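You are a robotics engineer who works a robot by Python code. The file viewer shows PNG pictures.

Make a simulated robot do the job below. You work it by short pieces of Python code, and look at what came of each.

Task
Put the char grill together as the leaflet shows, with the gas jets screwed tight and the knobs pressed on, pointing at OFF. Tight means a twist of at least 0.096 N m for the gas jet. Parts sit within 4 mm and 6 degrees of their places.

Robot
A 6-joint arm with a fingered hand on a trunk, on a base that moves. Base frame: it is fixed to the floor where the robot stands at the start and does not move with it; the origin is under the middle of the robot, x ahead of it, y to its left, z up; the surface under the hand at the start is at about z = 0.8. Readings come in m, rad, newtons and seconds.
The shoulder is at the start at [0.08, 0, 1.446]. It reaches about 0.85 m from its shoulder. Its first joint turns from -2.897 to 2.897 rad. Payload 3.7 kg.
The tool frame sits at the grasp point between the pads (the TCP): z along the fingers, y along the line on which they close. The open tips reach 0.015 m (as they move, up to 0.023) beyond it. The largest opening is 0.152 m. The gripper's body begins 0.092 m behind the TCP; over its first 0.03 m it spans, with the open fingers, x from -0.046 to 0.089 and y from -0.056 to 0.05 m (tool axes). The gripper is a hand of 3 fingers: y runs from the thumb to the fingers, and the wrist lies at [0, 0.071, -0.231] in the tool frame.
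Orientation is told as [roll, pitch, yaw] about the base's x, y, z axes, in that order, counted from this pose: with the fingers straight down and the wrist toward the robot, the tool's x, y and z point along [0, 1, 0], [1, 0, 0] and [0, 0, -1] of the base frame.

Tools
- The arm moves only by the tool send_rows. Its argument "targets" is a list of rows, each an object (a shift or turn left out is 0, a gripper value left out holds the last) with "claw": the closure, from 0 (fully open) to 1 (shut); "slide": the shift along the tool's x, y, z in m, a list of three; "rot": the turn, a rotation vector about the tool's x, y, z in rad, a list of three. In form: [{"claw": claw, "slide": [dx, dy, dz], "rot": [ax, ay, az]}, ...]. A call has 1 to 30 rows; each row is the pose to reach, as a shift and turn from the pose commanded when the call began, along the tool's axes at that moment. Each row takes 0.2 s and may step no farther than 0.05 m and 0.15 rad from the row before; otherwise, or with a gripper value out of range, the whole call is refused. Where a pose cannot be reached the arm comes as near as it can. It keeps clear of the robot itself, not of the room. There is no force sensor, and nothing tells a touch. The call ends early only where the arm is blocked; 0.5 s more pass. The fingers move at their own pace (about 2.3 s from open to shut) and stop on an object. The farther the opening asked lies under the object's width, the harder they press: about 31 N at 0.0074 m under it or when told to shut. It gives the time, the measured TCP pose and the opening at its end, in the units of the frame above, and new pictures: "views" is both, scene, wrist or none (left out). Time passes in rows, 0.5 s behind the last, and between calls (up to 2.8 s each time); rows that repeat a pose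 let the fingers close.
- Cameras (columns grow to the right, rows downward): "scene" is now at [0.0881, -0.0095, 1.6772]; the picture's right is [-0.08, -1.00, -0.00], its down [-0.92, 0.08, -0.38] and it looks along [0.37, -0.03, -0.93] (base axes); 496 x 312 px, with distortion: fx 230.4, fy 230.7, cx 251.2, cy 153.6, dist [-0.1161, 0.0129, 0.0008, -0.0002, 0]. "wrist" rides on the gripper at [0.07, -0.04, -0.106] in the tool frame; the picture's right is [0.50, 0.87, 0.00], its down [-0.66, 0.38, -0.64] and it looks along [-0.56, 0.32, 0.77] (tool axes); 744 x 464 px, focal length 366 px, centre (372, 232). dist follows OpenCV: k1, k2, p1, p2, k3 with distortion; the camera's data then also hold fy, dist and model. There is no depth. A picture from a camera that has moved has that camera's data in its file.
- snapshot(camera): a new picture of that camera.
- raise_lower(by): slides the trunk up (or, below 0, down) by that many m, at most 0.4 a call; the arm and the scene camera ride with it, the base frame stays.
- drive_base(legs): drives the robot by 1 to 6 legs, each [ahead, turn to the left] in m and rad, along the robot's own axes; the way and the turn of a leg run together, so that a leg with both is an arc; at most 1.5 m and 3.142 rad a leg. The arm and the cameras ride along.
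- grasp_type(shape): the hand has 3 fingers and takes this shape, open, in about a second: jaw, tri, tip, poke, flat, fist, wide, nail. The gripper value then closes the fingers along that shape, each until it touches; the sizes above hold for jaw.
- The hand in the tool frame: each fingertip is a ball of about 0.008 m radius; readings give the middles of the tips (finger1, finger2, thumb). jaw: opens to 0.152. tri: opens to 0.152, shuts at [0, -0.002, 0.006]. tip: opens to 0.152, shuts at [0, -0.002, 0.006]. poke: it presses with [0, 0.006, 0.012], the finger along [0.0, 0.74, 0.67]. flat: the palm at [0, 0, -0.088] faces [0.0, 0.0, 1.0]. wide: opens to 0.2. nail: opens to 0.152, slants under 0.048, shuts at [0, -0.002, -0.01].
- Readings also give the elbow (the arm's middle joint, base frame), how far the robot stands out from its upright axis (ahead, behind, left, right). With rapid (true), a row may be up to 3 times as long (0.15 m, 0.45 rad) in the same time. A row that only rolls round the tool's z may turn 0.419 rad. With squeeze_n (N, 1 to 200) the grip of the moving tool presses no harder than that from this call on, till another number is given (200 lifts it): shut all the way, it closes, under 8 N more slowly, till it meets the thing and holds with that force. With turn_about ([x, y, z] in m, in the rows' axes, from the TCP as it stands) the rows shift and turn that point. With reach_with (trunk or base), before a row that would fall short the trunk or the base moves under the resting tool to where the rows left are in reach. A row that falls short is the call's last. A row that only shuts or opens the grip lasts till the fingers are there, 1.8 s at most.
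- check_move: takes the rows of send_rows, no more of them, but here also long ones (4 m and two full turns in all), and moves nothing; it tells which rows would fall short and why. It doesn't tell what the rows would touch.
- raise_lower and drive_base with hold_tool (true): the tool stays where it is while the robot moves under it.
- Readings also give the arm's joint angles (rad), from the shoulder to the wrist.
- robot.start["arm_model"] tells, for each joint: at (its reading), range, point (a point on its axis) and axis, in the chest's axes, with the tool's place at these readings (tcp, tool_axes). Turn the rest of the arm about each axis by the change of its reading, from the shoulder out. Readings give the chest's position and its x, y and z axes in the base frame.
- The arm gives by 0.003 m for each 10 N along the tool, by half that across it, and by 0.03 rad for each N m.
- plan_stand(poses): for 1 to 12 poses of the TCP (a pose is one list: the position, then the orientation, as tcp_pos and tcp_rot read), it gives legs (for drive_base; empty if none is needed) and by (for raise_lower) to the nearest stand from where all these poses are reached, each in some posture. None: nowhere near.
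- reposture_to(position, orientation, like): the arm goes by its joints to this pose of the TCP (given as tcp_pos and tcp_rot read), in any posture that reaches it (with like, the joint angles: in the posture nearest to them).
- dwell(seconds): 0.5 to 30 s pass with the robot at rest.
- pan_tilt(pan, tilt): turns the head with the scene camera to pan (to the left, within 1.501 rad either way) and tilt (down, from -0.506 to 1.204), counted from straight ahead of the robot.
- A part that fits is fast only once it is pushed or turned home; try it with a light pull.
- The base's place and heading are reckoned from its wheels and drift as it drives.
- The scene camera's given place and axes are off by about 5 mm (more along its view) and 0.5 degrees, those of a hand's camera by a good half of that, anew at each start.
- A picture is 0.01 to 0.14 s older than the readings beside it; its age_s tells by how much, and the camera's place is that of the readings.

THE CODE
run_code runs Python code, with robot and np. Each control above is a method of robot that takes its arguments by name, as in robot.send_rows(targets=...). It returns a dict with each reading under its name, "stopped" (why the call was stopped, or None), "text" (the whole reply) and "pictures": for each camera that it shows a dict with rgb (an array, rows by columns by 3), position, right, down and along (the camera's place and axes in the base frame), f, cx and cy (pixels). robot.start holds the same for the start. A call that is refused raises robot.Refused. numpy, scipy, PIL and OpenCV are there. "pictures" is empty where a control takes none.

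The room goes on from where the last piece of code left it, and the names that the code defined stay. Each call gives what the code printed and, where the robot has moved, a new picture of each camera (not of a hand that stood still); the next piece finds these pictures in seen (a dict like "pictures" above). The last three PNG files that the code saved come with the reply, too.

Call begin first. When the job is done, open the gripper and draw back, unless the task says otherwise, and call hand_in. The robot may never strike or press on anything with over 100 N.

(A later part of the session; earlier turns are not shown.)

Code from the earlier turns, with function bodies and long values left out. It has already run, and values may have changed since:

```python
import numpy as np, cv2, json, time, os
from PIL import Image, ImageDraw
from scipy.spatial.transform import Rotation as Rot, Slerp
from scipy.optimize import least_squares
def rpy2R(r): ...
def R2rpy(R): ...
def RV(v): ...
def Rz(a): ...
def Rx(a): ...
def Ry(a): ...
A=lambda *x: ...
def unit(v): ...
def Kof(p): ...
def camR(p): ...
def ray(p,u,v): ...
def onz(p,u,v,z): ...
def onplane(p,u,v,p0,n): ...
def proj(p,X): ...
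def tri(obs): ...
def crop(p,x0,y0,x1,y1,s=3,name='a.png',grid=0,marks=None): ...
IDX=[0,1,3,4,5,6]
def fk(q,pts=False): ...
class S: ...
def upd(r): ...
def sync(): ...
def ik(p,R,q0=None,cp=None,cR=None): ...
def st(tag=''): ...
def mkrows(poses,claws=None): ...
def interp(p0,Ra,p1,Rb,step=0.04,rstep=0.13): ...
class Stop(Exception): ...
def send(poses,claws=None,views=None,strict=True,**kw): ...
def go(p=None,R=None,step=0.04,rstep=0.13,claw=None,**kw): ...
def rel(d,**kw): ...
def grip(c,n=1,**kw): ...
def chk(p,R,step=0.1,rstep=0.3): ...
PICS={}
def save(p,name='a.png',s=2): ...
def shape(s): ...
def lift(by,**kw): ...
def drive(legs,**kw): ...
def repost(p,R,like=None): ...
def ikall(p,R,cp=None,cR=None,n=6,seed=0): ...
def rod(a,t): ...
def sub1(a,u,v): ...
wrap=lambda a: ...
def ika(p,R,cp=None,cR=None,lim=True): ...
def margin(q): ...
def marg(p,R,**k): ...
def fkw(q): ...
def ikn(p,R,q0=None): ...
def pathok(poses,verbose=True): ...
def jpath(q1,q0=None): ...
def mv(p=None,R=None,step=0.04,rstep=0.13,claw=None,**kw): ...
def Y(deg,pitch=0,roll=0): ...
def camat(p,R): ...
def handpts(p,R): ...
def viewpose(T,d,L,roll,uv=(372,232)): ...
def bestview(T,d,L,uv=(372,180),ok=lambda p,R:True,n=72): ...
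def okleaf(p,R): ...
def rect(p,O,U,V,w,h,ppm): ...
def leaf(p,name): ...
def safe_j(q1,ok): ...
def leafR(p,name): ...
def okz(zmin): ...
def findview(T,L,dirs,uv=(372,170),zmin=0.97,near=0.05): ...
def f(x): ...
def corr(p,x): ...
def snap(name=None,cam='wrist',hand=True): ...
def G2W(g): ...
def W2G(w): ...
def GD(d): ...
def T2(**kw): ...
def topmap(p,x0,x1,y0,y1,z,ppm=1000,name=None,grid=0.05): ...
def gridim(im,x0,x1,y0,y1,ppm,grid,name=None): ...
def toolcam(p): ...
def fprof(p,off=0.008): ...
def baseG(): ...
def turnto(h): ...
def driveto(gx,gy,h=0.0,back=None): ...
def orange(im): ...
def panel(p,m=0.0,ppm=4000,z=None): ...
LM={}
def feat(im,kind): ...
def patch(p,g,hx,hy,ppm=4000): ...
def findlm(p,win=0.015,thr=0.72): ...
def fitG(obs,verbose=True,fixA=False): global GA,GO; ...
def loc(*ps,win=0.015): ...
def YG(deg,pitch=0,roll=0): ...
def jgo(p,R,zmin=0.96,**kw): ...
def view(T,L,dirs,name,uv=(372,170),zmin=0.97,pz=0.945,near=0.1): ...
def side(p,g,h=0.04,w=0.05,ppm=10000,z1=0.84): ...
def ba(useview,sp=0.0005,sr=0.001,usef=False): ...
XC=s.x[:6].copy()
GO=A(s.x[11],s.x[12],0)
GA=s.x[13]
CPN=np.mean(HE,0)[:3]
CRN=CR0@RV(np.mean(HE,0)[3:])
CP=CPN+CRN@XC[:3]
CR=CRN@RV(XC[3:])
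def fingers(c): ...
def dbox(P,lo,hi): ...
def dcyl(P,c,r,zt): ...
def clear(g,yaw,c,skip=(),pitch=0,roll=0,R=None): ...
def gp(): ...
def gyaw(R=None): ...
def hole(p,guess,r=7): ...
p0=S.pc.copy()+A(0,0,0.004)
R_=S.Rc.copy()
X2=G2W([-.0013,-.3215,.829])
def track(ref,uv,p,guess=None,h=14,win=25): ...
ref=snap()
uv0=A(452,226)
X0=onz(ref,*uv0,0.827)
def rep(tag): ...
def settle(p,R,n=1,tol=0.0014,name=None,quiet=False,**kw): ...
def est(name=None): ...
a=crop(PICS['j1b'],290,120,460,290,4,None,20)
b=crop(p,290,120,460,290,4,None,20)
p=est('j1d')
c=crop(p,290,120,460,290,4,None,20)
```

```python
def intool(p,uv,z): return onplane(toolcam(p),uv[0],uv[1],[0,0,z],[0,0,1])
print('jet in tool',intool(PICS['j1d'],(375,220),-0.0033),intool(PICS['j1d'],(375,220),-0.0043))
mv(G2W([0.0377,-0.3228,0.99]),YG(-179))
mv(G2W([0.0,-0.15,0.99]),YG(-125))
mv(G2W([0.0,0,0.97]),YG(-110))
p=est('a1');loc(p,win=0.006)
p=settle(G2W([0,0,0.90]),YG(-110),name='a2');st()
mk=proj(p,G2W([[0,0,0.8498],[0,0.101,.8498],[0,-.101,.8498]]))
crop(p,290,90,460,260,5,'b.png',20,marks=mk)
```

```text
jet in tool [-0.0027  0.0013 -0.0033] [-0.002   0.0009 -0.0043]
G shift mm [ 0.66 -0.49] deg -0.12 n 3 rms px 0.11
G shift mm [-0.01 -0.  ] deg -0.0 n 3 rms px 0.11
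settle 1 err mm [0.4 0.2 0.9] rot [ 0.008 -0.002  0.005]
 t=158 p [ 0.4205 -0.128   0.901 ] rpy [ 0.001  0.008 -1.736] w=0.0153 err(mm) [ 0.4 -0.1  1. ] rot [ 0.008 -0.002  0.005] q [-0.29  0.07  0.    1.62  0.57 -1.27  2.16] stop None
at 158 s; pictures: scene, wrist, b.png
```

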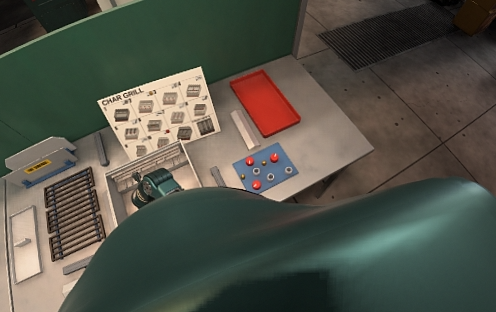

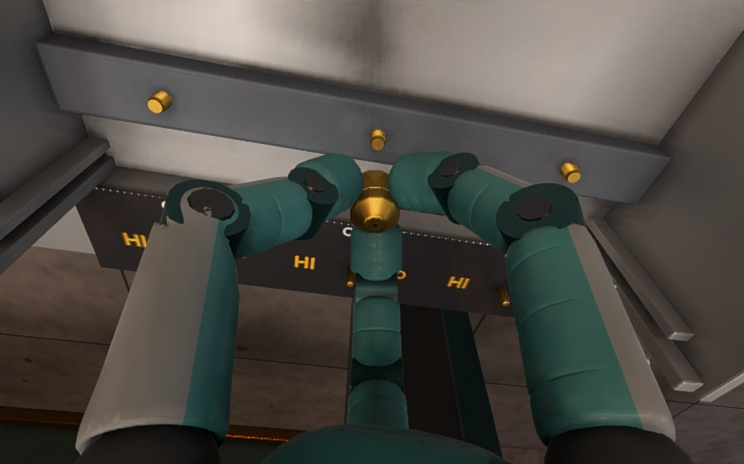

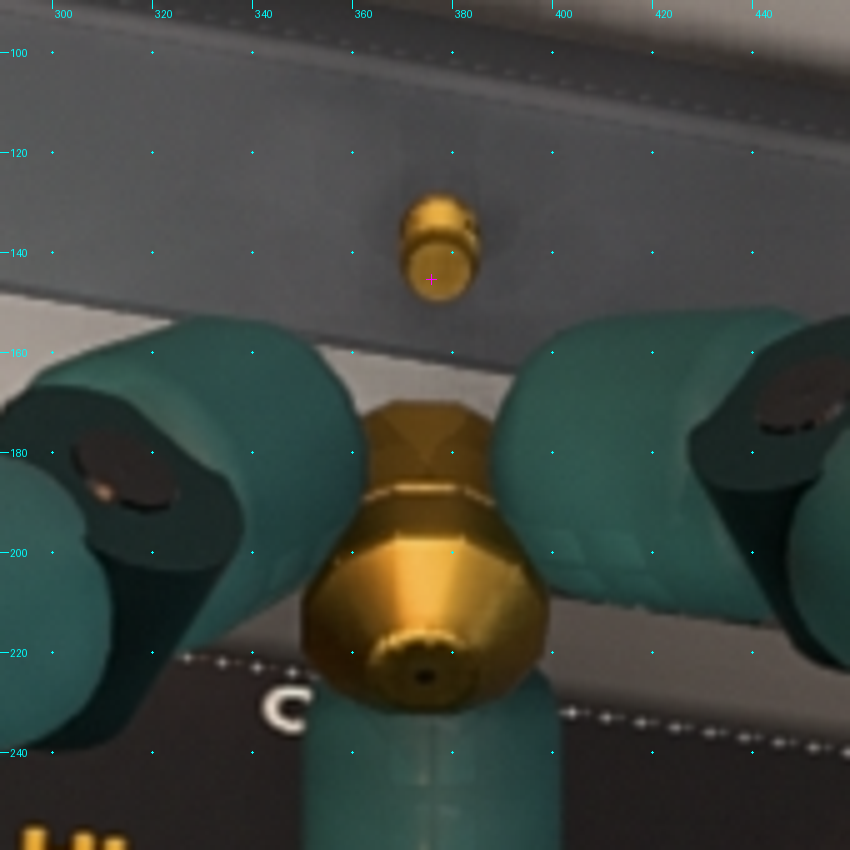

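```python
print(mk)
ZM=0.8395;ZS=0.8498
def brass(p):
    im=p['rgb'].astype(np.float32);return (im[...,0]-im[...,2])/(im[...,0]+im[...,2]+20)
def cylsil(p,c,r,z0,z1,rt=None):
    a=np.linspace(0,2*np.pi,32,endpoint=False);rings=[(r,z0),(r,z1-0.001),(r-0.0008 if rt is None else rt,z1)]
    P=np.concatenate([np.c_[c[0]+rr*np.cos(a),c[1]+rr*np.sin(a),np.full(32,z)] for rr,z in rings])
    return cv2.convexHull(proj(p,P).astype(np.float32))
def findstud(p,g,r=0.004,z0=ZM,z1=ZS,m=9):
    c=G2W(g);H=cylsil(p,c,r,z0,z1);M=cv2.moments(H);mc=A(M['m10'],M['m01'])/M['m00']
    x0,y0=(H.min(0)[0]-m).astype(int);x1,y1=(H.max(0)[0]+m).astype(int)
    if x0<0 or y0<0 or x1>743 or y1>463: return None
    im=cv2.resize(p['rgb'][y0:y1,x0:x1].astype(np.float32),None,fx=4,fy=4,interpolation=cv2.INTER_LINEAR)
    b=(im[...,0]-im[...,2])/(im[...,0]+im[...,2]+20)>0.30
    n,lab,stt,cen=cv2.connectedComponentsWithStats(cv2.morphologyEx(b.astype(np.uint8),cv2.MORPH_CLOSE,np.ones((7,7))))
    if n<2:return None
    i=1+stt[1:,4].argmax();h=cv2.convexHull(np.argwhere(lab==i)[:,::-1].astype(np.float32));Mm=cv2.moments(h)
    if Mm['m00']==0: return None
    cc=(A(Mm['m10'],Mm['m01'])/Mm['m00']+0.5)/4-0.5+A(x0,y0);ratio=Mm['m00']/16/M['m00']
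    return proj(p,A(c[0],c[1],z1))+cc-mc,ratio
SV=[]
def calview(g,yaw,pt=0,rl=0):
    mv(G2W(g),YG(yaw,pt,rl));p=est();d={k:uv for k,(uv,m) in findlm(p,0.005,0.8).items()}
    s=''
    for n,gy in (('L',.101),('M',0),('R',-.101)):
        o=findstud(p,[0,gy,0])
        if o is not None:
            s+=' %s %.2f %s'%(n,o[1],((W2G(onz(p,*o[0],ZS))-A(0,gy,0))[:2]*1000).round(1))
            if 0.8<o[1]<1.25:d['_s'+n]=o[0]
    print(yaw,g[2],list(d),s);SV.append((p,d))
for yaw in (-110,-125,-138,-95,-80,-65,-50,-35):
    calview([0,0,0.905],yaw)
for yaw in (-70,-100,-130): calview([0.01,0,0.945],yaw)
```

```text
[[375.875  145.3295]
 [152.9801 107.2384]
 [571.9867 178.8435]]
-110 0.905 ['hL', 'hM', 'hR', '_sL', '_sR']  L 0.80 [0.3 1. ] M 0.78 [0.6 0.3] R 0.80 [ 0.6 -0.2]
-125 0.905 ['lL', 'hM', 'lM', '_sR']  L 0.79 [-0.2  1. ] M 0.79 [0.2 0.4] R 0.81 [ 0.4 -0.2]
-138 0.905 ['lL', 'lM', 'oR', 'lR', '_sR']  L 0.32 [ 1.  -0.7] M 0.79 [-1.   0.5] R 0.82 [-0.9 -0.4]
-95 0.905 ['oL', 'hL', 'oR', 'hR', 'lR']  L 0.79 [-1.4  0.3] M 0.77 [-1.1 -0.4]
-80 0.905 ['oL', 'hL', 'lL', 'lM', 'oR', 'lR']  M 0.79 [-0.4 -1.4]
-65 0.905 ['lL', 'hR']  M 0.76 [ 0.3 -1.5] R 0.75 [ 0.4 -2.4]
-50 0.905 ['lL', 'hM', 'oR', 'hR', 'lR']  M 0.72 [ 0.5 -0.8] R 0.73 [ 0.6 -1.7]
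-35 0.905 ['oM', 'hM', 'oR', 'lR']  M 0.71 [ 0.7 -1.3]
-70 0.945 ['oL', 'hL', 'lL', 'hM', 'hR']  M 0.78 [-0.1 -1.1]
-100 0.945 ['oL', 'hL', 'hR', 'lR']  L 0.75 [-0.4  0.1] M 0.79 [-0.3 -0.4] R 0.80 [ 0. -1.]
-130 0.945 ['lL', 'lM', 'oR', '_sR']  L 0.78 [-0.8  1. ] M 0.77 [-0.6  0.3] R 0.80 [-0.6 -0.3]
at 173 s; pictures: scene, wrist
```

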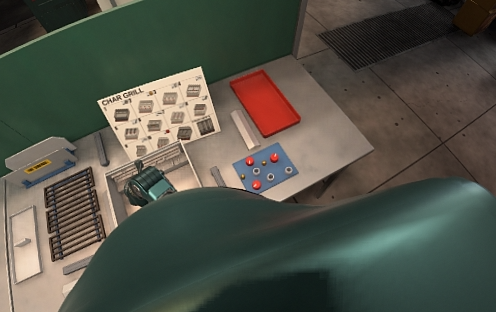

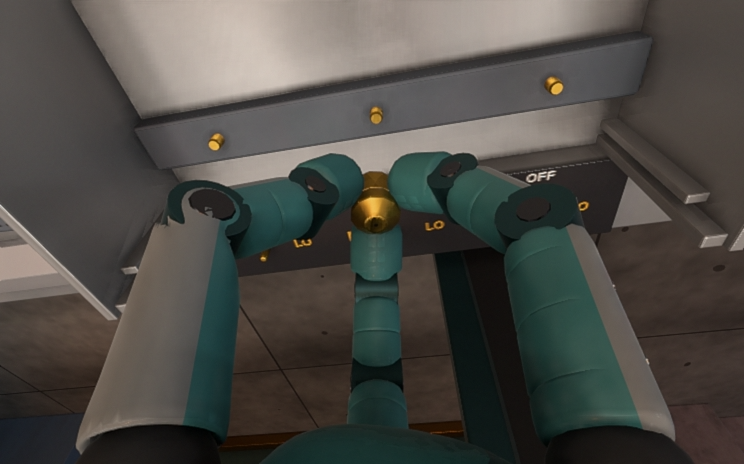

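```python
def flip(g,yaw,zmin=0.96):
    # change between the two wrist branches, in free air
    q=ikn(G2W(g),YG(yaw));ps=jpath(q);ps[-1]=(G2W(g),YG(yaw))
    z=min(handpts(a,b)[:,2].min() for a,b in ps);tilt=max(np.degrees(np.arccos(-b[2,2])) for a,b in ps);gx=max(W2G(a)[0] for a,b in ps)
    print('flip: min z %.3f max tilt %.0f max gx %.2f'%(z,tilt,gx),len(ps))
    if z<zmin: raise Stop('low')
    return send(ps)
_fs=findstud
def findstud(p,g,r=0.00365,z0=0.8408,z1=0.8498,m=9): return _fs(p,g,r,z0,z1,m)
mv(G2W([0,0,1.0]),YG(-120));flip([0,0,1.0],160)
for yaw,z in ((160,0.945),(160,0.905),(175,0.905),(190,0.905),(145,0.905),(130,0.905),(115,0.905),(100,0.905),(110,0.945),(135,0.945)):
    calview([0,0,z],yaw)
```

```text
flip: min z 0.993 max tilt 69 max gx 0.13 42
160 0.945 ['oL', 'hL', 'oM', 'lM', '_sM']  L 0.76 [1.7 1.9] M 0.96 [1.3 1.4]
160 0.905 ['oL', 'hL', 'lL', 'lM', '_sL', '_sM']  L 0.88 [1.2 1. ] M 0.93 [1.2 1. ]
175 0.905 ['lL', 'lM', 'hR', '_sL', '_sM']  L 0.89 [0.6 1.9] M 0.96 [0.5 1.6]
190 0.905 ['oL', 'lL', 'hM', 'oR', 'hR', '_sM']  L 0.15 [-2.5  5.6] M 0.93 [0.3 1.2]
145 0.905 ['oL', 'oM', 'hM', 'lM', '_sM']  M 0.93 [0.6 1.5]
130 0.905 ['hM', '_sL', '_sM']  L 0.86 [0.8 1.2] M 0.96 [0.8 1.4]
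115 0.905 ['hL', 'lL', 'oM', 'hM', '_sL', '_sM']  L 0.90 [0.5 1.5] M 0.97 [0.8 1.8]
100 0.905 ['hL', 'lL', '_sM']  M 0.96 [1.1 1.7]
110 0.945 ['oL', 'hL', 'lL', 'oM', 'hM', '_sM']  M 0.96 [1.9 1.3]
135 0.945 ['lL', 'hM', '_sL', '_sM']  L 0.90 [  4.9 -13. ] M 0.93 [0.  1.2]
at 194 s; pictures: scene, wrist
```

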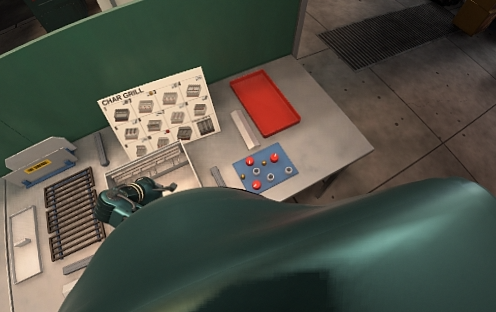

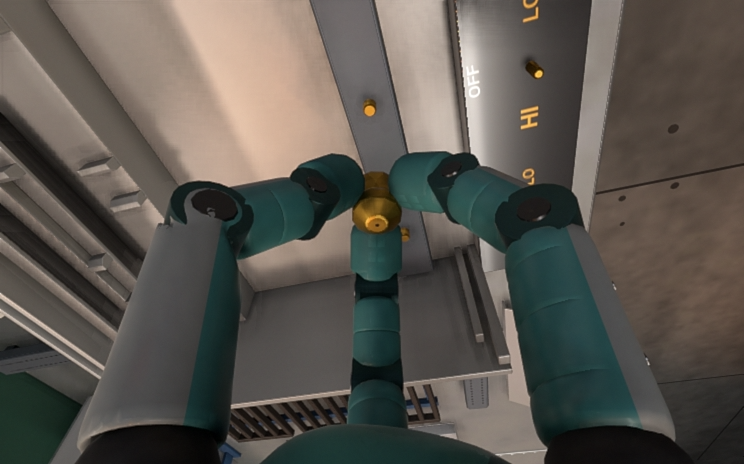

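```python
V2=[]
for p,d in SV:
    d={k:v for k,v in d.items() if k[0]!='_'}
    for n,gy in (('L',.101),('M',0),('R',-.101)):
        o=findstud(p,[0,gy,0])
        if o is not None and 0.87<o[1]<1.15 and np.linalg.norm(W2G(onz(p,*o[0],ZS))[:2]-A(0,gy))<0.004: d['_s'+n]=o[0]
    V2.append((p['tp'],p['tR'],d))
def camfrom(tp,tR,cp,cr):
    C=tR@cr;return dict(position=tp+tR@cp,right=C[:,0],down=C[:,1],along=C[:,2],f=365.7,cx=372.,cy=232.)
def f(x):
    cp=CP+x[:3];cr=CR@RV(x[3:6]);V=x[12:].reshape(-1,6);res=[]
    for i,(tp,tR,d) in enumerate(V2):
        p=camfrom(tp+V[i,:3],RV(V[i,3:])@tR,cp,cr)
        G=np.array([LM[k]+A(0,0,x[9]) if k in LM else A(x[11],dict(L=.101,M=0,R=-.101)[k[2]],ZS+x[10]) for k in d])
        res+=list(((proj(p,G@Rz(x[8]).T+A(x[6],x[7],0))-np.array(list(d.values())))/0.3).ravel())
    return np.r_[res,x[:2]/0.002,x[2]/0.001,x[3:6]/0.003,x[9]/0.001,(V[:,:3]/0.0004).ravel(),(V[:,3:]/0.001).ravel()]
s=least_squares(f,np.r_[np.zeros(6),GO[:2],GA,0,0,0,np.zeros(6*len(V2))],x_scale=0.001,loss='soft_l1',f_scale=2)
n=sum(2*len(v[2]) for v in V2);print('dCP',s.x[:3],'dCR',s.x[3:6],'G',s.x[6:9]-A(GO[0],GO[1],GA),'dz',s.x[9:12],'rms',np.std(s.fun[:n])*.3,s.x[12:].reshape(-1,6).std(0))
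print(np.sqrt(np.diag(np.linalg.inv(s.jac.T@s.jac)))[:12])
p=est('a3');crop(p,330,150,420,245,8,'a.png',10);print(S.tips,S.w)
```

```text
dCP [ 0.0007 -0.0006 -0.0003] dCR [0.0003 0.0001 0.0003] G [0.0002 0.0002 0.0018] dz [-0.0003  0.0007  0.0006] rms 0.12414752846048926 [0.0005 0.0004 0.0002 0.0002 0.0002 0.0006]
[0.0002 0.0003 0.0007 0.0007 0.002  0.0023 0.0001 0.0001 0.003  0.0007 0.0007 0.0001]
[[ 0.0118  0.0068  0.007 ]
 [-0.0142  0.0083  0.0045]
 [ 0.     -0.0141  0.0062]] 0.0143
at 194 s; pictures: a.png
```

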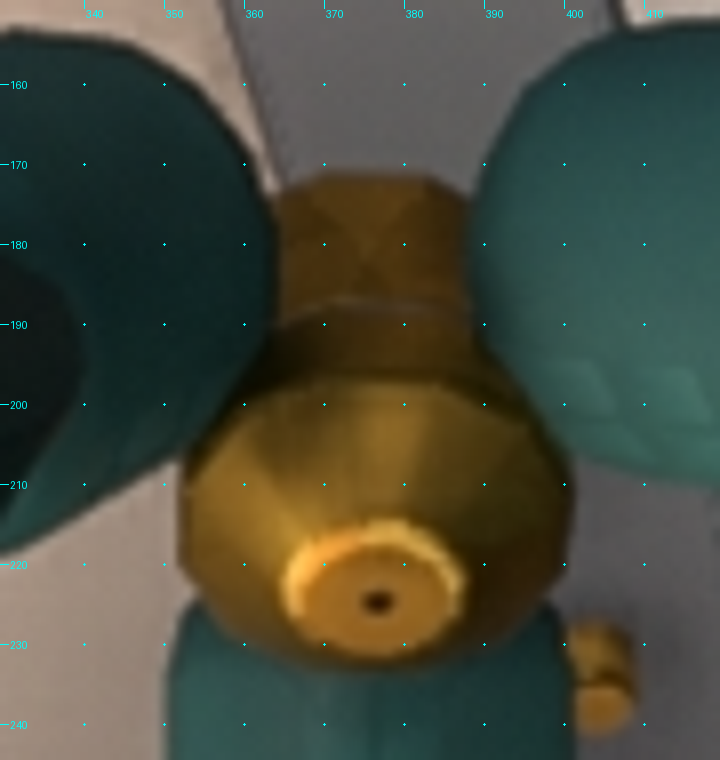

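```python
XC[:3]+=CRN.T@s.x[:3];XC[3:]+=s.x[3:6];CP=CPN+CRN@XC[:3];CR=CRN@RV(XC[3:])
GO=A(s.x[6],s.x[7],0);GA=s.x[8];ZS=0.8503
for k in LM: LM[k][2]=0.8465
ECAM=unit([CP[0],CP[1],0])
pb=PICS['j1b']
for zt in (-0.003,-0.004,-0.005):
    top=intool(pb,(377,213.7),zt);print(zt,'top',top)
    for nm,v in(('rim',185),('groove',176.6),('base',162)):
        X=onplane(toolcam(pb),377,v,top+ECAM*0.0088,ECAM);print('  ',nm,'depth below top',round((X[2]-zt)*1000,1))
    X=onplane(toolcam(pb),377,222.3,top-ECAM*0.0088,ECAM);print('   far rim',round((X[2]-zt)*1000,1),'width',np.linalg.norm(intool(pb,(352.2,201),zt+.005)-intool(pb,(401.6,201),zt+.005)))
for zt in (-0.004,-0.005):
  for nm,(h,b) in dict(grasp=((375,220),(375,168)),now=((376.7,224.6),(376.5,171.2))).items():
    print(zt,nm,'top',intool(p,h,zt),'base',intool(p,b,zt+0.0215)-ECAM*0.0088)
```

```text
-0.003 top [ 0.0006  0.0001 -0.003 ]
   rim depth below top 5.4
   groove depth below top 11.1
   base depth below top 21.9
   far rim 6.0 width 0.01826765987303181
-0.004 top [ 0.0012 -0.0003 -0.004 ]
   rim depth below top 5.2
   groove depth below top 10.9
   base depth below top 21.6
   far rim 6.0 width 0.018102500769346264
-0.005 top [ 0.0019 -0.0007 -0.005 ]
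   rim depth below top 5.1
   groove depth below top 10.6
   base depth below top 21.2
   far rim 6.1 width 0.017937341665660717
-0.004 grasp top [-0.0016  0.0005 -0.004 ] base [-0.0013  0.0006  0.0175]
-0.004 now top [-0.0032  0.0021 -0.004 ] base [-0.0022  0.0018  0.0175]
-0.005 grasp top [-0.001   0.0001 -0.005 ] base [-0.0008  0.0003  0.0165]
-0.005 now top [-0.0025  0.0017 -0.005 ] base [-0.0017  0.0015  0.0165]
at 194 s; pictures: none, as the robot has not moved
```

```python
def strip(ps,box=(330,130,420,250),s=4,name='a.png',labels=None,grid=20,marks=None):
    ims=[np.array(crop(p,*box,s,None,grid,None if marks is None else marks[i])) for i,p in enumerate(ps)]
    n=max(1,1900//ims[0].shape[1]);rows=[]
    for i in range(0,len(ims),n):
        r=ims[i:i+n]
        if len(ims)>n: r=r+[np.zeros_like(ims[0])]*(n-len(r))
        rows.append(np.hstack(r))
    Image.fromarray(np.vstack(rows)).save(name)
def studpos(gy,yaw,off,z=0.897):
    R=YG(yaw);tgt=G2W([0,gy,z])-R@A(off[0],off[1],0)
    p=settle(tgt,R,quiet=True);o=findstud(p,[0,gy,0]);X=onz(p,*o[0],ZS)
    print('stud seen at',(W2G(X)*1000).round(1),'ratio %.2f'%o[1],'tool err',(Rz(-GA)@(S.pe-S.pc)*1000).round(1))
    return X,p
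off=A(-0.0017,0.0014,0);R=YG(188)
X,p=studpos(0,188,off)
X=(X+G2W([0.0003,0,ZS]))/2
T=lambda z:A(X[0],X[1],z)-R@off
ps=[p]
for z in (0.872,0.867,0.864,0.861):
    go(T(z),R,step=0.006);p=est();ps.append(p);print(z,'err',(Rz(-GA)@(S.pe-T(z))*1000).round(1),S.w,S.tips[:,2])
strip(ps)
```

```text
stud seen at [  1.9  -0.5 850.3] ratio 0.96 tool err [ 0.6 -1.1  0.2]
0.872 err [-0.5  0.9  0.5] 0.0142 [0.007  0.0045 0.006 ]
0.867 err [-0.6 -0.3  1.1] 0.0142 [0.007  0.0045 0.006 ]
0.864 err [-0.7  0.1  1.3] 0.0142 [0.007  0.0045 0.006 ]
0.861 err [-0.5  1.4  2.2] 0.0143 [0.007  0.0045 0.006 ]
at 201 s; pictures: scene, wrist, a.png
```

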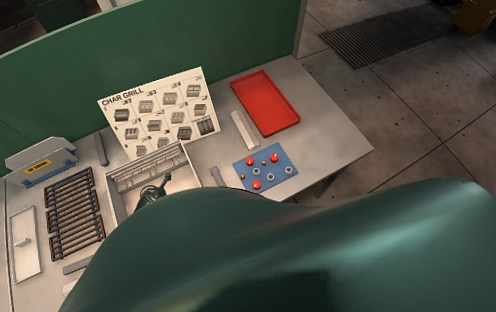

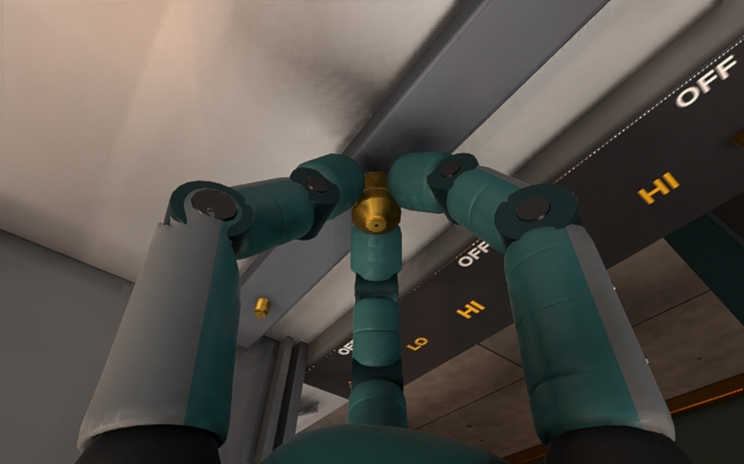

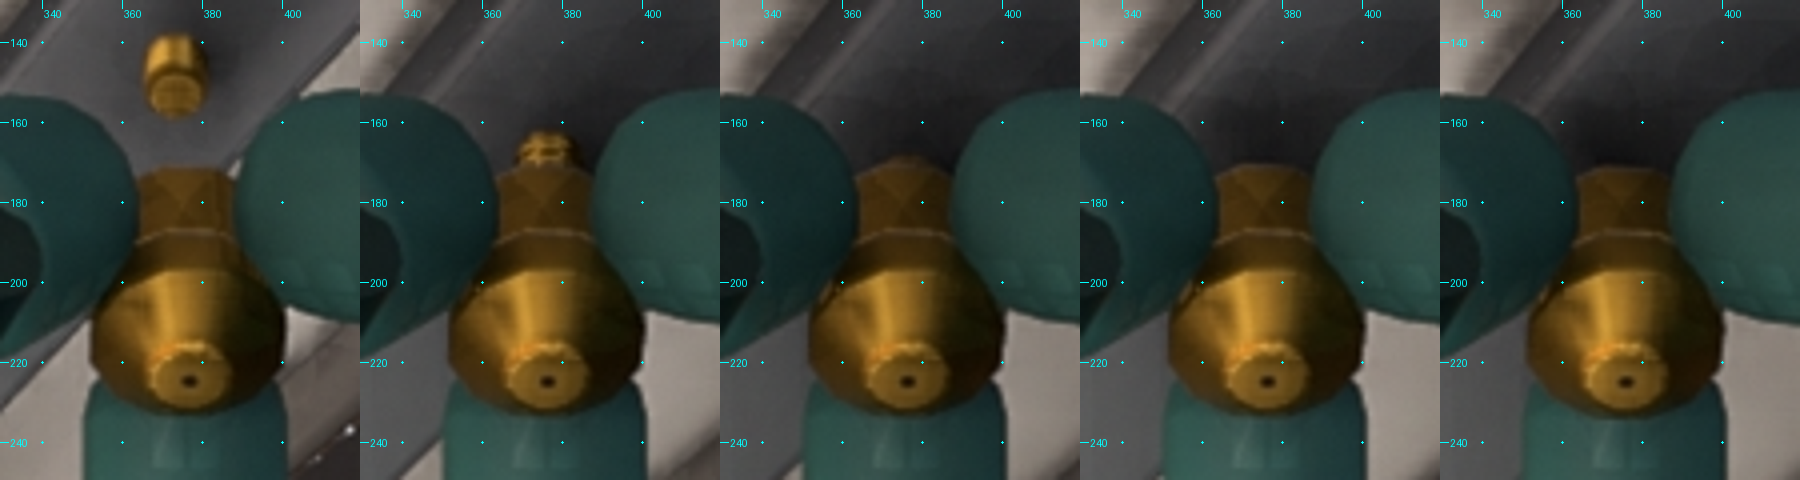

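```python
def turn(X,off,y0,y1,z0,z1,dstep=6,**kw):
    n=max(1,int(np.ceil(abs(y1-y0)/dstep)));ps=[]
    for k in range(1,n+1):
        R=YG(y0+(y1-y0)*k/n);ps.append((A(X[0],X[1],z0+(z1-z0)*k/n)-R@A(off[0],off[1],0),R))
    if not pathok(ps): raise Stop('turn not feasible')
    return send(ps,**kw)
ps=[]
for y0,y1 in ((188,158),(158,128),(128,98)):
    turn(X,off,y0,y1,0.861,0.861);p=est();ps.append(p);print(y1,'err',(Rz(-GA)@(S.pe-S.pc)*1000).round(1),'yaw',gyaw().round(2),S.w,S.tips.tolist())
strip(ps,s=6)
```

```text
158 err [ 0.3 -0.3  1.9] yaw 158.21 0.0147 [[0.0118, 0.0068, 0.007], [-0.0133, 0.0082, 0.0053], [0.0003, -0.0141, 0.0062]]
128 err [-0.6 -0.6  0.6] yaw 128.02 0.0143 [[0.0118, 0.0068, 0.007], [-0.0133, 0.0082, 0.0053], [0.0003, -0.0141, 0.0062]]
98 err [-1.4  0.   0.6] yaw 98.11 0.0145 [[0.0118, 0.0068, 0.007], [-0.0133, 0.0082, 0.0053], [0.0003, -0.0141, 0.0062]]
at 205 s; pictures: scene, wrist, a.png
```

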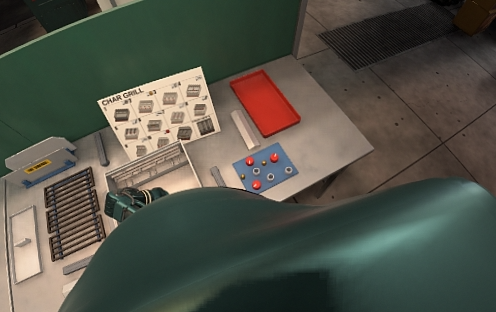

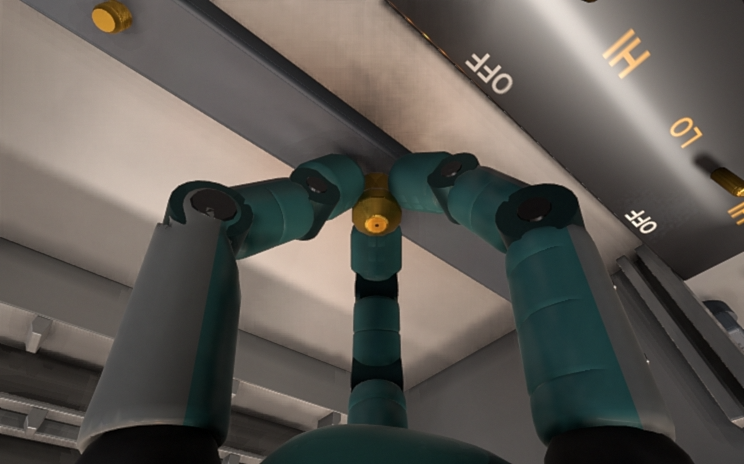

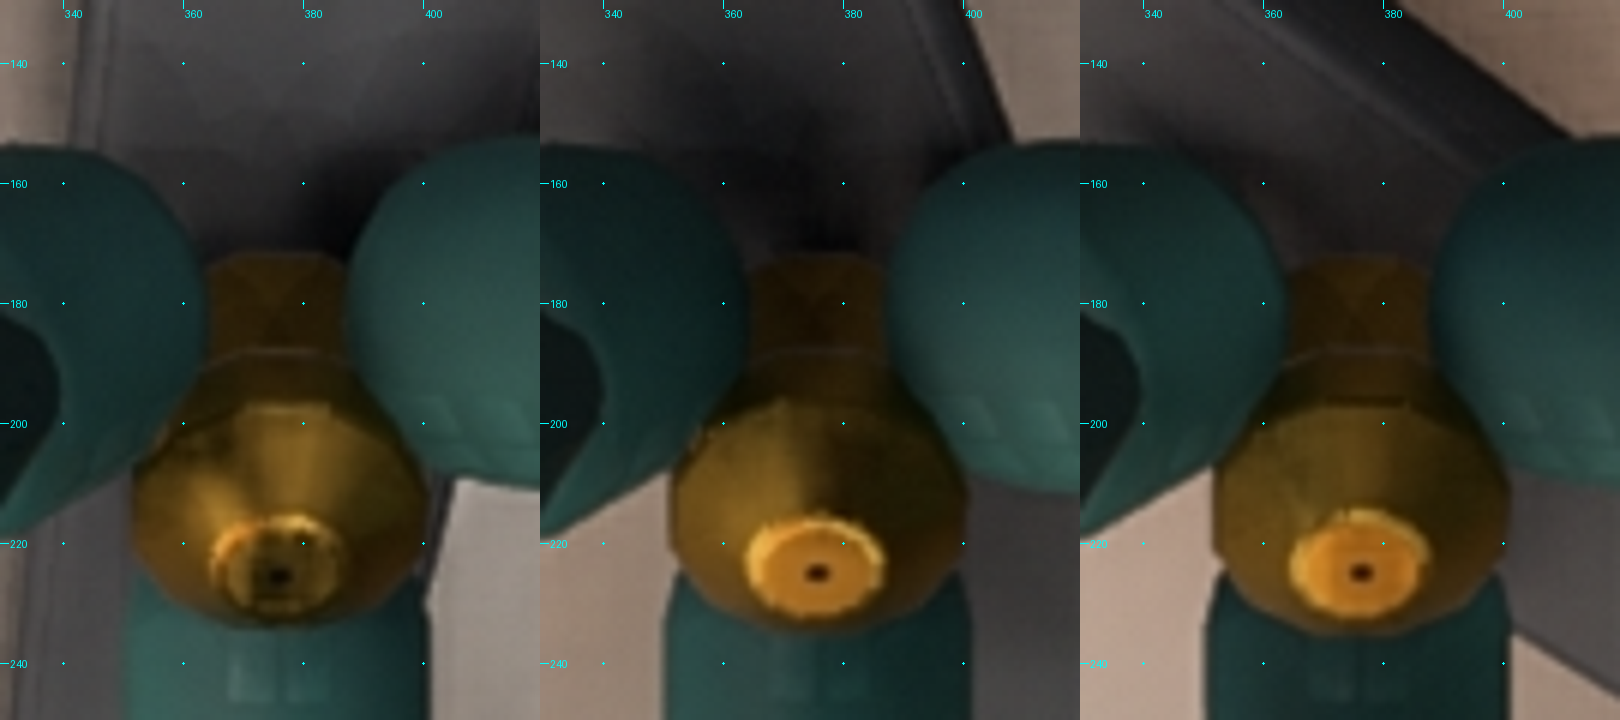

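```python
STUDS={'L':.101,'R':-.101}
def refine(p,win=0.004,verbose=False):
    obs=[(G2W(LM[k]),uv) for k,(uv,m) in findlm(p,win,0.8).items()]
    for n,gy in STUDS.items():
        o=findstud(p,[0,gy,0],z1=ZS)
        if o is not None and 0.85<o[1]<1.15 and np.linalg.norm(W2G(onz(p,*o[0],ZS))[:2]-A(0,gy))<0.004: obs.append((G2W([0.0003,gy,ZS]),o[0]))
    p['nlm']=len(obs)
    if len(obs)<2: return p
    Xw=np.array([o[0] for o in obs]);U=np.array([o[1] for o in obs])
    f=lambda x:np.r_[((proj(camfrom(p['tp']+x[:3],RV(x[3:])@p['tR'],CP,CR),Xw)-U)/0.3).ravel(),x[:3]/0.0007,x[3:]/0.0012]
    s=least_squares(f,np.zeros(6),x_scale=0.001,loss='soft_l1',f_scale=2);q=dict(p);q['tp']=p['tp']+s.x[:3];q['tR']=RV(s.x[3:])@p['tR'];q.update(camfrom(q['tp'],q['tR'],CP,CR))
    if verbose: print('refine n',len(obs),(s.x[:3]*1000).round(1))
    return q
def dot(p,guess,r=6):
    im=cv2.GaussianBlur(p['rgb'].astype(np.float32)[...,:2].sum(2),(0,0),0.8);x,y=int(round(guess[0])),int(round(guess[1]))
    ring=np.min([np.roll(im,(int(round(4*np.sin(a))),int(round(4.5*np.cos(a)))),(0,1)) for a in np.arange(12)*np.pi/6],0)
    g=(im+10)/(ring+10);w=g[y-r:y+r+1,x-r:x+r+1];i,j=np.unravel_index(w.argmin(),w.shape);y0,x0=y-r+i,x-r+j
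    W=im[y0-2:y0+3,x0-2:x0+3];ww=np.clip(W.min()+0.6*(ring[y0,x0]-W.min())-W,0,None)+1e-6;ys,xs=np.mgrid[-2:3,-2:3]
    return A(x0+(ww*xs).sum()/ww.sum(),y0+(ww*ys).sum()/ww.sum()),round(float(w.min()),2)
def jeth(p,gy,zg):
    p=refine(p);uv,q=dot(p,proj(p,G2W([0.0003,gy,zg])),8);o,d=ray(p,*uv);c=G2W([0.0003,gy,0])
    t=((c-o)[:2]@d[:2])/(d[:2]@d[:2]);Xp=o+t*d
    return round(Xp[2]*1000,1),round(np.linalg.norm((Xp-c)[:2])*1000,1),q,p['nlm']
grip(0.8);p=est();ps=[p];print(S.w,jeth(p,0,0.867))
Xs=G2W([0.0003,0,0]);Z0=A(0,0,0)
turn(Xs,Z0,98,143,0.863,0.863,dstep=12);p=est();ps.append(p);print(jeth(p,0,0.867))
turn(Xs,Z0,143,190,0.863,0.863,dstep=12);p=est();ps.append(p);print(jeth(p,0,0.867))
strip(ps,s=6)
```

```text
0.0299 (np.float64(869.8), np.float64(0.4), 0.88, 3)
Traceback (most recent call last):
  File "code46", line 27, in <module>
    turn(Xs,Z0,98,143,0.863,0.863,dstep=12);p=est();ps.append(p);print(jeth(p,0,0.867))
    ~~~~^^^^^^^^^^^^^^^^^^^^^^^^^^^^^^^^^^^
  File "code45", line 7, in turn
    return send(ps,**kw)
Refused: row 1 steps farther than a row can; nothing moved
at 206 s; pictures: scene, wrist
```

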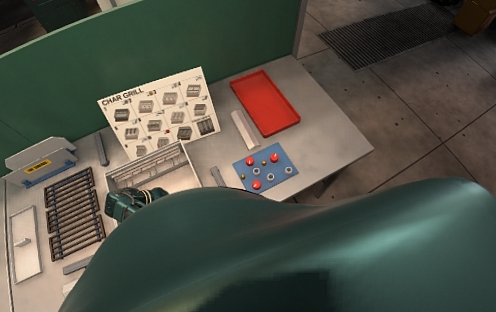

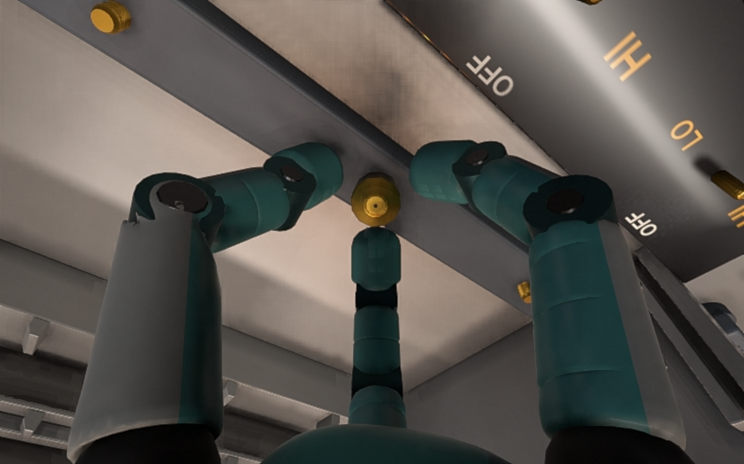

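```python
p=refine(est('r1'),verbose=True)
mk=proj(p,G2W([[0.0003,0,z] for z in (0.8408,0.8503,0.862,0.868)]))
print(mk)
strip([ps[0],p],box=(330,150,420,250),s=8,marks=[None,mk],grid=10)
print(intool(p,(375,206),-0.004),intool(p,(375,206),-0.001),gp())
```

```text
refine n 3 [-0.1  1.   1.5]
[[376.0104 185.1973]
 [376.3296 198.3254]
 [376.769  216.3954]
 [377.0173 226.6034]]
[ 0.0038 -0.0027 -0.004 ] [ 0.0019 -0.0016 -0.001 ] [ -2.1  -3.3 859.8]
at 206 s; pictures: a.png
```

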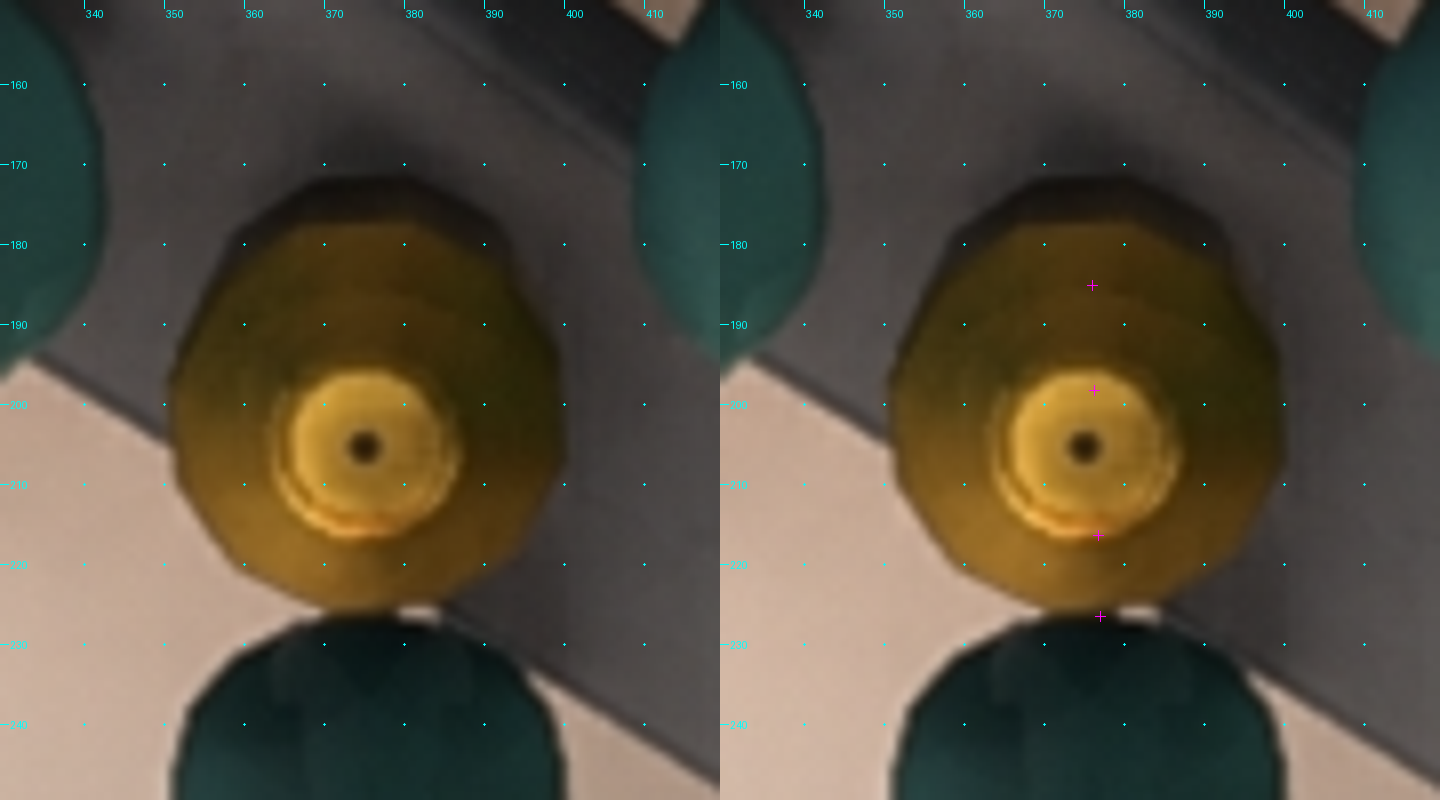

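```python
R=YG(98);go(A(Xs[0],Xs[1],0.861),R,step=0.002);p=est();ps=[p];print(gp())
for c in (0.85,0.88,0.91,1.0):
    grip(c,2,squeeze_n=5);p=est();ps.append(p);print(c,S.w,S.tips.tolist(),gp())
strip(ps,box=(330,150,420,250),s=4)
```

```text
[ -0.4   0.2 861.4]
0.85 0.0216 [[0.0147, 0.0085, 0.0054], [-0.0138, 0.0081, 0.005], [0.0002, -0.018, 0.0063]] [ -0.2   0.  861.9]
0.88 0.0223 [[0.0147, 0.0085, 0.0054], [-0.0138, 0.0081, 0.005], [-0.0003, -0.0179, 0.0053]] [ -0.3   0.  861.6]
0.91 0.0217 [[0.0147, 0.0085, 0.0054], [-0.0138, 0.0081, 0.005], [-0.0003, -0.0179, 0.0053]] [ -0.3   0.1 861.5]
1.0 0.0212 [[0.0147, 0.0085, 0.0054], [-0.0129, 0.0081, 0.005], [0.0005, -0.0175, 0.0048]] [ -0.2   0.1 861.6]
at 211 s; pictures: scene, wrist, a.png
```

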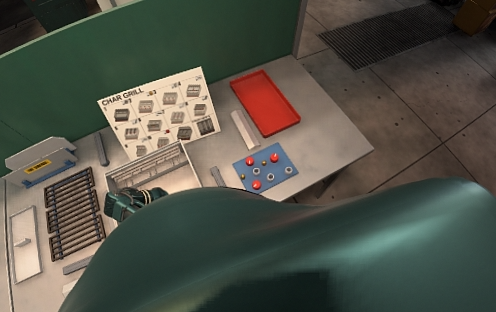

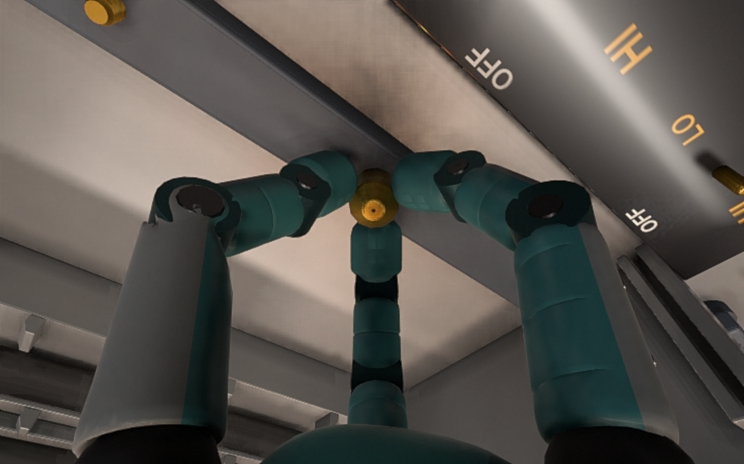

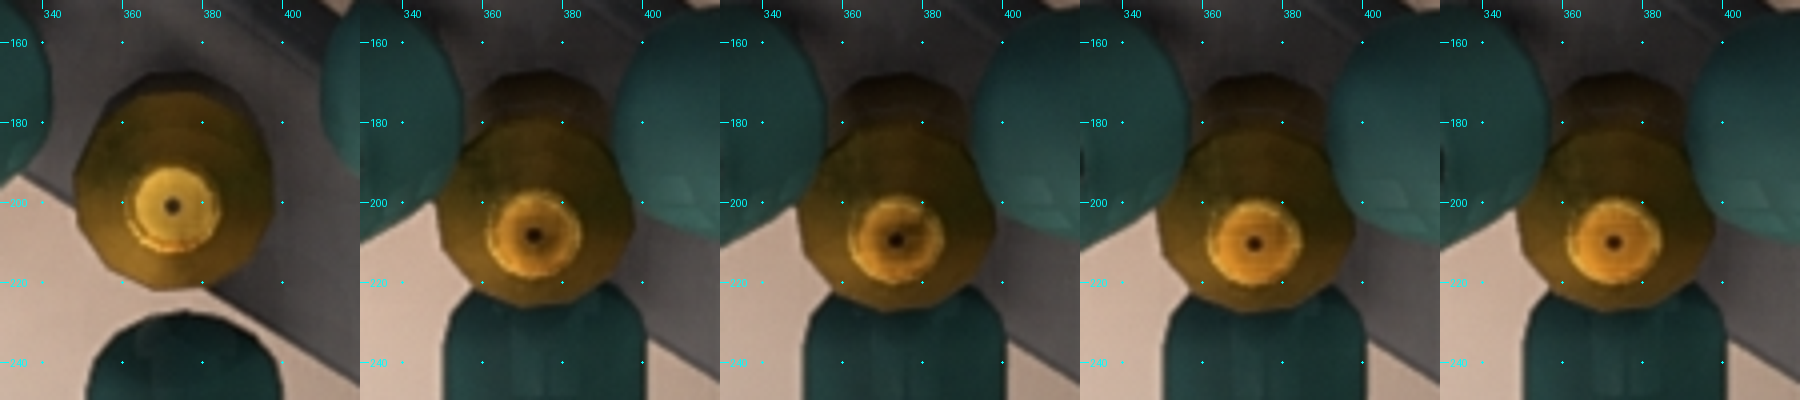

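```python
ps=[]
grip(1.0,2,squeeze_n=10);p=est();ps.append(p);print(S.w,S.tips.tolist(),gp(),dot(p,(374,214),8))
dcam=S.Rc@ECAM
for d in (0.0015,0.003):
    go(A(Xs[0],Xs[1],0.861)-dcam*d);p=est();ps.append(p);print(S.w,S.tips.tolist(),gp(),dot(p,(374,217),9))
strip(ps,box=(330,150,420,250),s=6,grid=10)
```

```text
0.0201 [[0.0135, 0.0088, 0.0046], [-0.0131, 0.0066, 0.0031], [0.0005, -0.0175, 0.0048]] [ -0.3   0.1 861.5] (array([373.543 , 210.8089]), 0.51)
0.0205 [[0.0135, 0.0088, 0.0046], [-0.0131, 0.0066, 0.0031], [0.0005, -0.0175, 0.0048]] [ -0.1   0.5 861.5] (array([373.3589, 211.1628]), 0.48)
0.0195 [[0.0135, 0.0088, 0.0046], [-0.0126, 0.0074, 0.0047], [0.0005, -0.0175, 0.0048]] [  0.5   1.7 862. ] (array([373.7421, 212.9041]), 0.52)
at 213 s; pictures: scene, wrist, a.png
```

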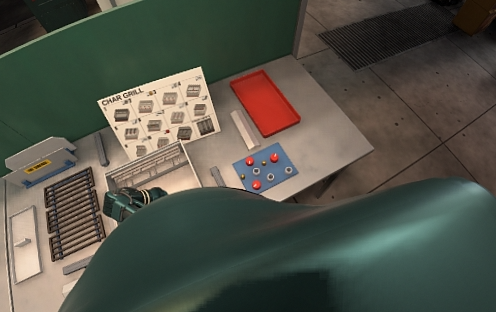

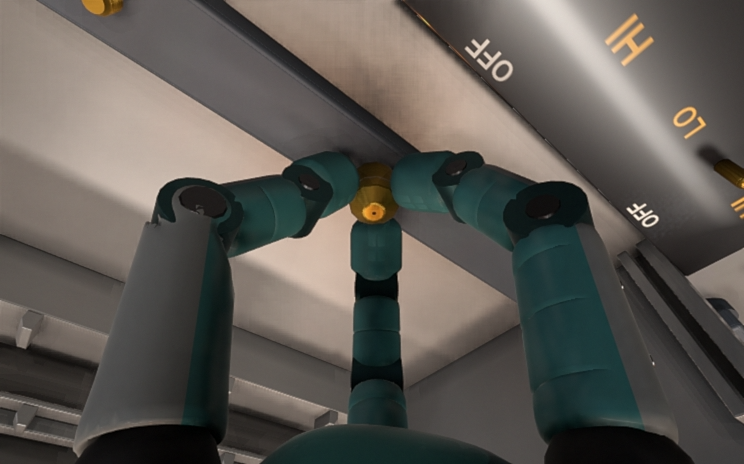

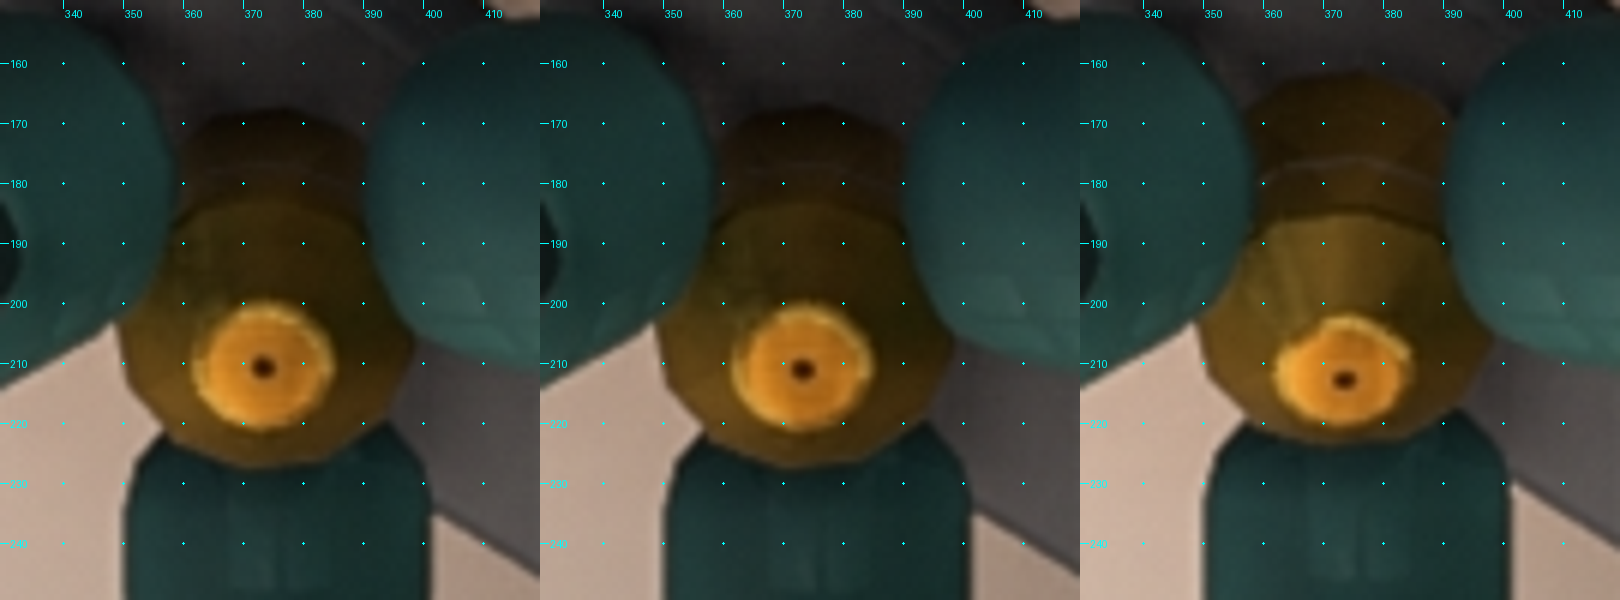

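```python
def meas(tag,guess=(374,213),gy=0):
    p=refine(est());uv,q=dot(p,guess,9);o,d=ray(p,*uv);c=G2W([0.0003,gy,0]);t=((c-o)[:2]@d[:2])/(d[:2]@d[:2]);Xp=o+t*d
    print(tag,'cmd',(W2G(S.pc)*1000).round(1),'read',gp(),'ref',(W2G(p['tp'])*1000).round(1),'n',p['nlm'],'hole',uv.round(1),q,'top z %.1f side %.1f'%(Xp[2]*1000,np.linalg.norm((Xp-c)[:2])*1000),'w %.4f'%S.w)
    return p
ps=[meas('now')]
for k in range(4):
    rel([0,0,-0.0015]);ps.append(meas(k))
strip(ps,box=(330,150,420,250),s=4,grid=10)
```

```text
now cmd [  2.6   1.9 861. ] read [  0.5   1.7 862. ] ref [  0.9   1.6 862.3] n 2 hole [373.7 212.9] 0.52 top z 866.2 side 0.0 w 0.0195
0 cmd [  2.6   1.9 859.5] read [  0.6   1.7 861.5] ref [  1.2   1.6 862. ] n 2 hole [373.7 213.6] 0.55 top z 866.5 side 0.2 w 0.0199
1 cmd [  2.6   1.9 858. ] read [  0.8   1.2 861.1] ref [  1.2   1.5 862. ] n 2 hole [373.9 213.9] 0.52 top z 866.5 side 0.2 w 0.0199
2 cmd [  2.6   1.9 856.5] read [  1.    1.  860.7] ref [  1.3   1.5 861.3] n 2 hole [374.2 214.6] 0.55 top z 866.4 side 0.2 w 0.0199
3 cmd [  2.6   1.9 855. ] read [  0.7   1.1 860.2] ref [  1.4   1.5 860.6] n 2 hole [374.5 215.5] 0.56 top z 866.3 side 0.2 w 0.0206
at 215 s; pictures: scene, wrist, a.png
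```

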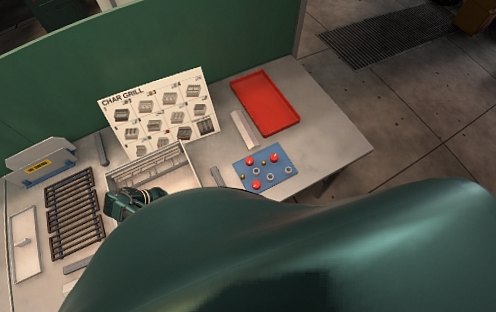

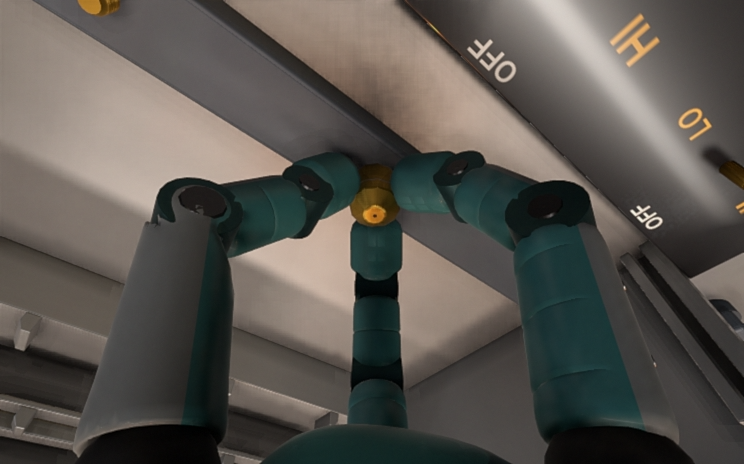

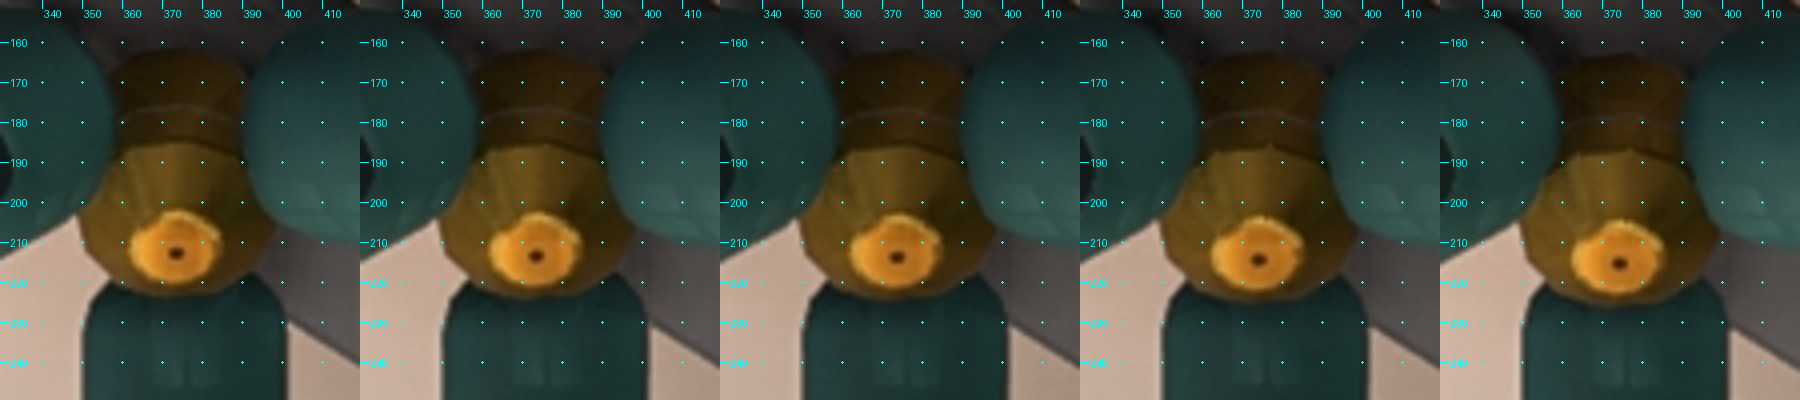

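```python
def offnow(gy=0,pe=None):
    o=S.R.T@(G2W([0.0003,gy,0])-(S.pe if pe is None else pe)*A(1,1,0));o[2]=0;return o
off=offnow(0,ps[-1]['tp']);print(off)
ps=[]
for y0,y1 in ((98,86),(86,74),(74,62)):
    turn(Xs,off,y0,y1,0.857,0.857,dstep=4);ps.append(meas(y1))
strip(ps,box=(330,150,420,250),s=6,grid=10)
```

```text
[ 0.0013 -0.0013  0.    ]
86 cmd [  1.7   1.2 857. ] read [  0.7   0.8 860.4] ref [  0.9   0.8 860.6] n 1 hole [374.4 215.7] 0.56 top z 865.2 side 0.2 w 0.0206
74 cmd [  1.9   0.9 857. ] read [  1.3   0.8 861.6] ref [  1.    1.1 860.7] n 1 hole [374.4 215.9] 0.53 top z 865.6 side 0.2 w 0.0204
62 cmd [  2.1   0.5 857. ] read [  1.3   0.5 861.6] ref [  1.2   0.4 860.6] n 2 hole [374.6 216.1] 0.53 top z 865.6 side 0.2 w 0.0193
at 219 s; pictures: scene, wrist, a.png
```

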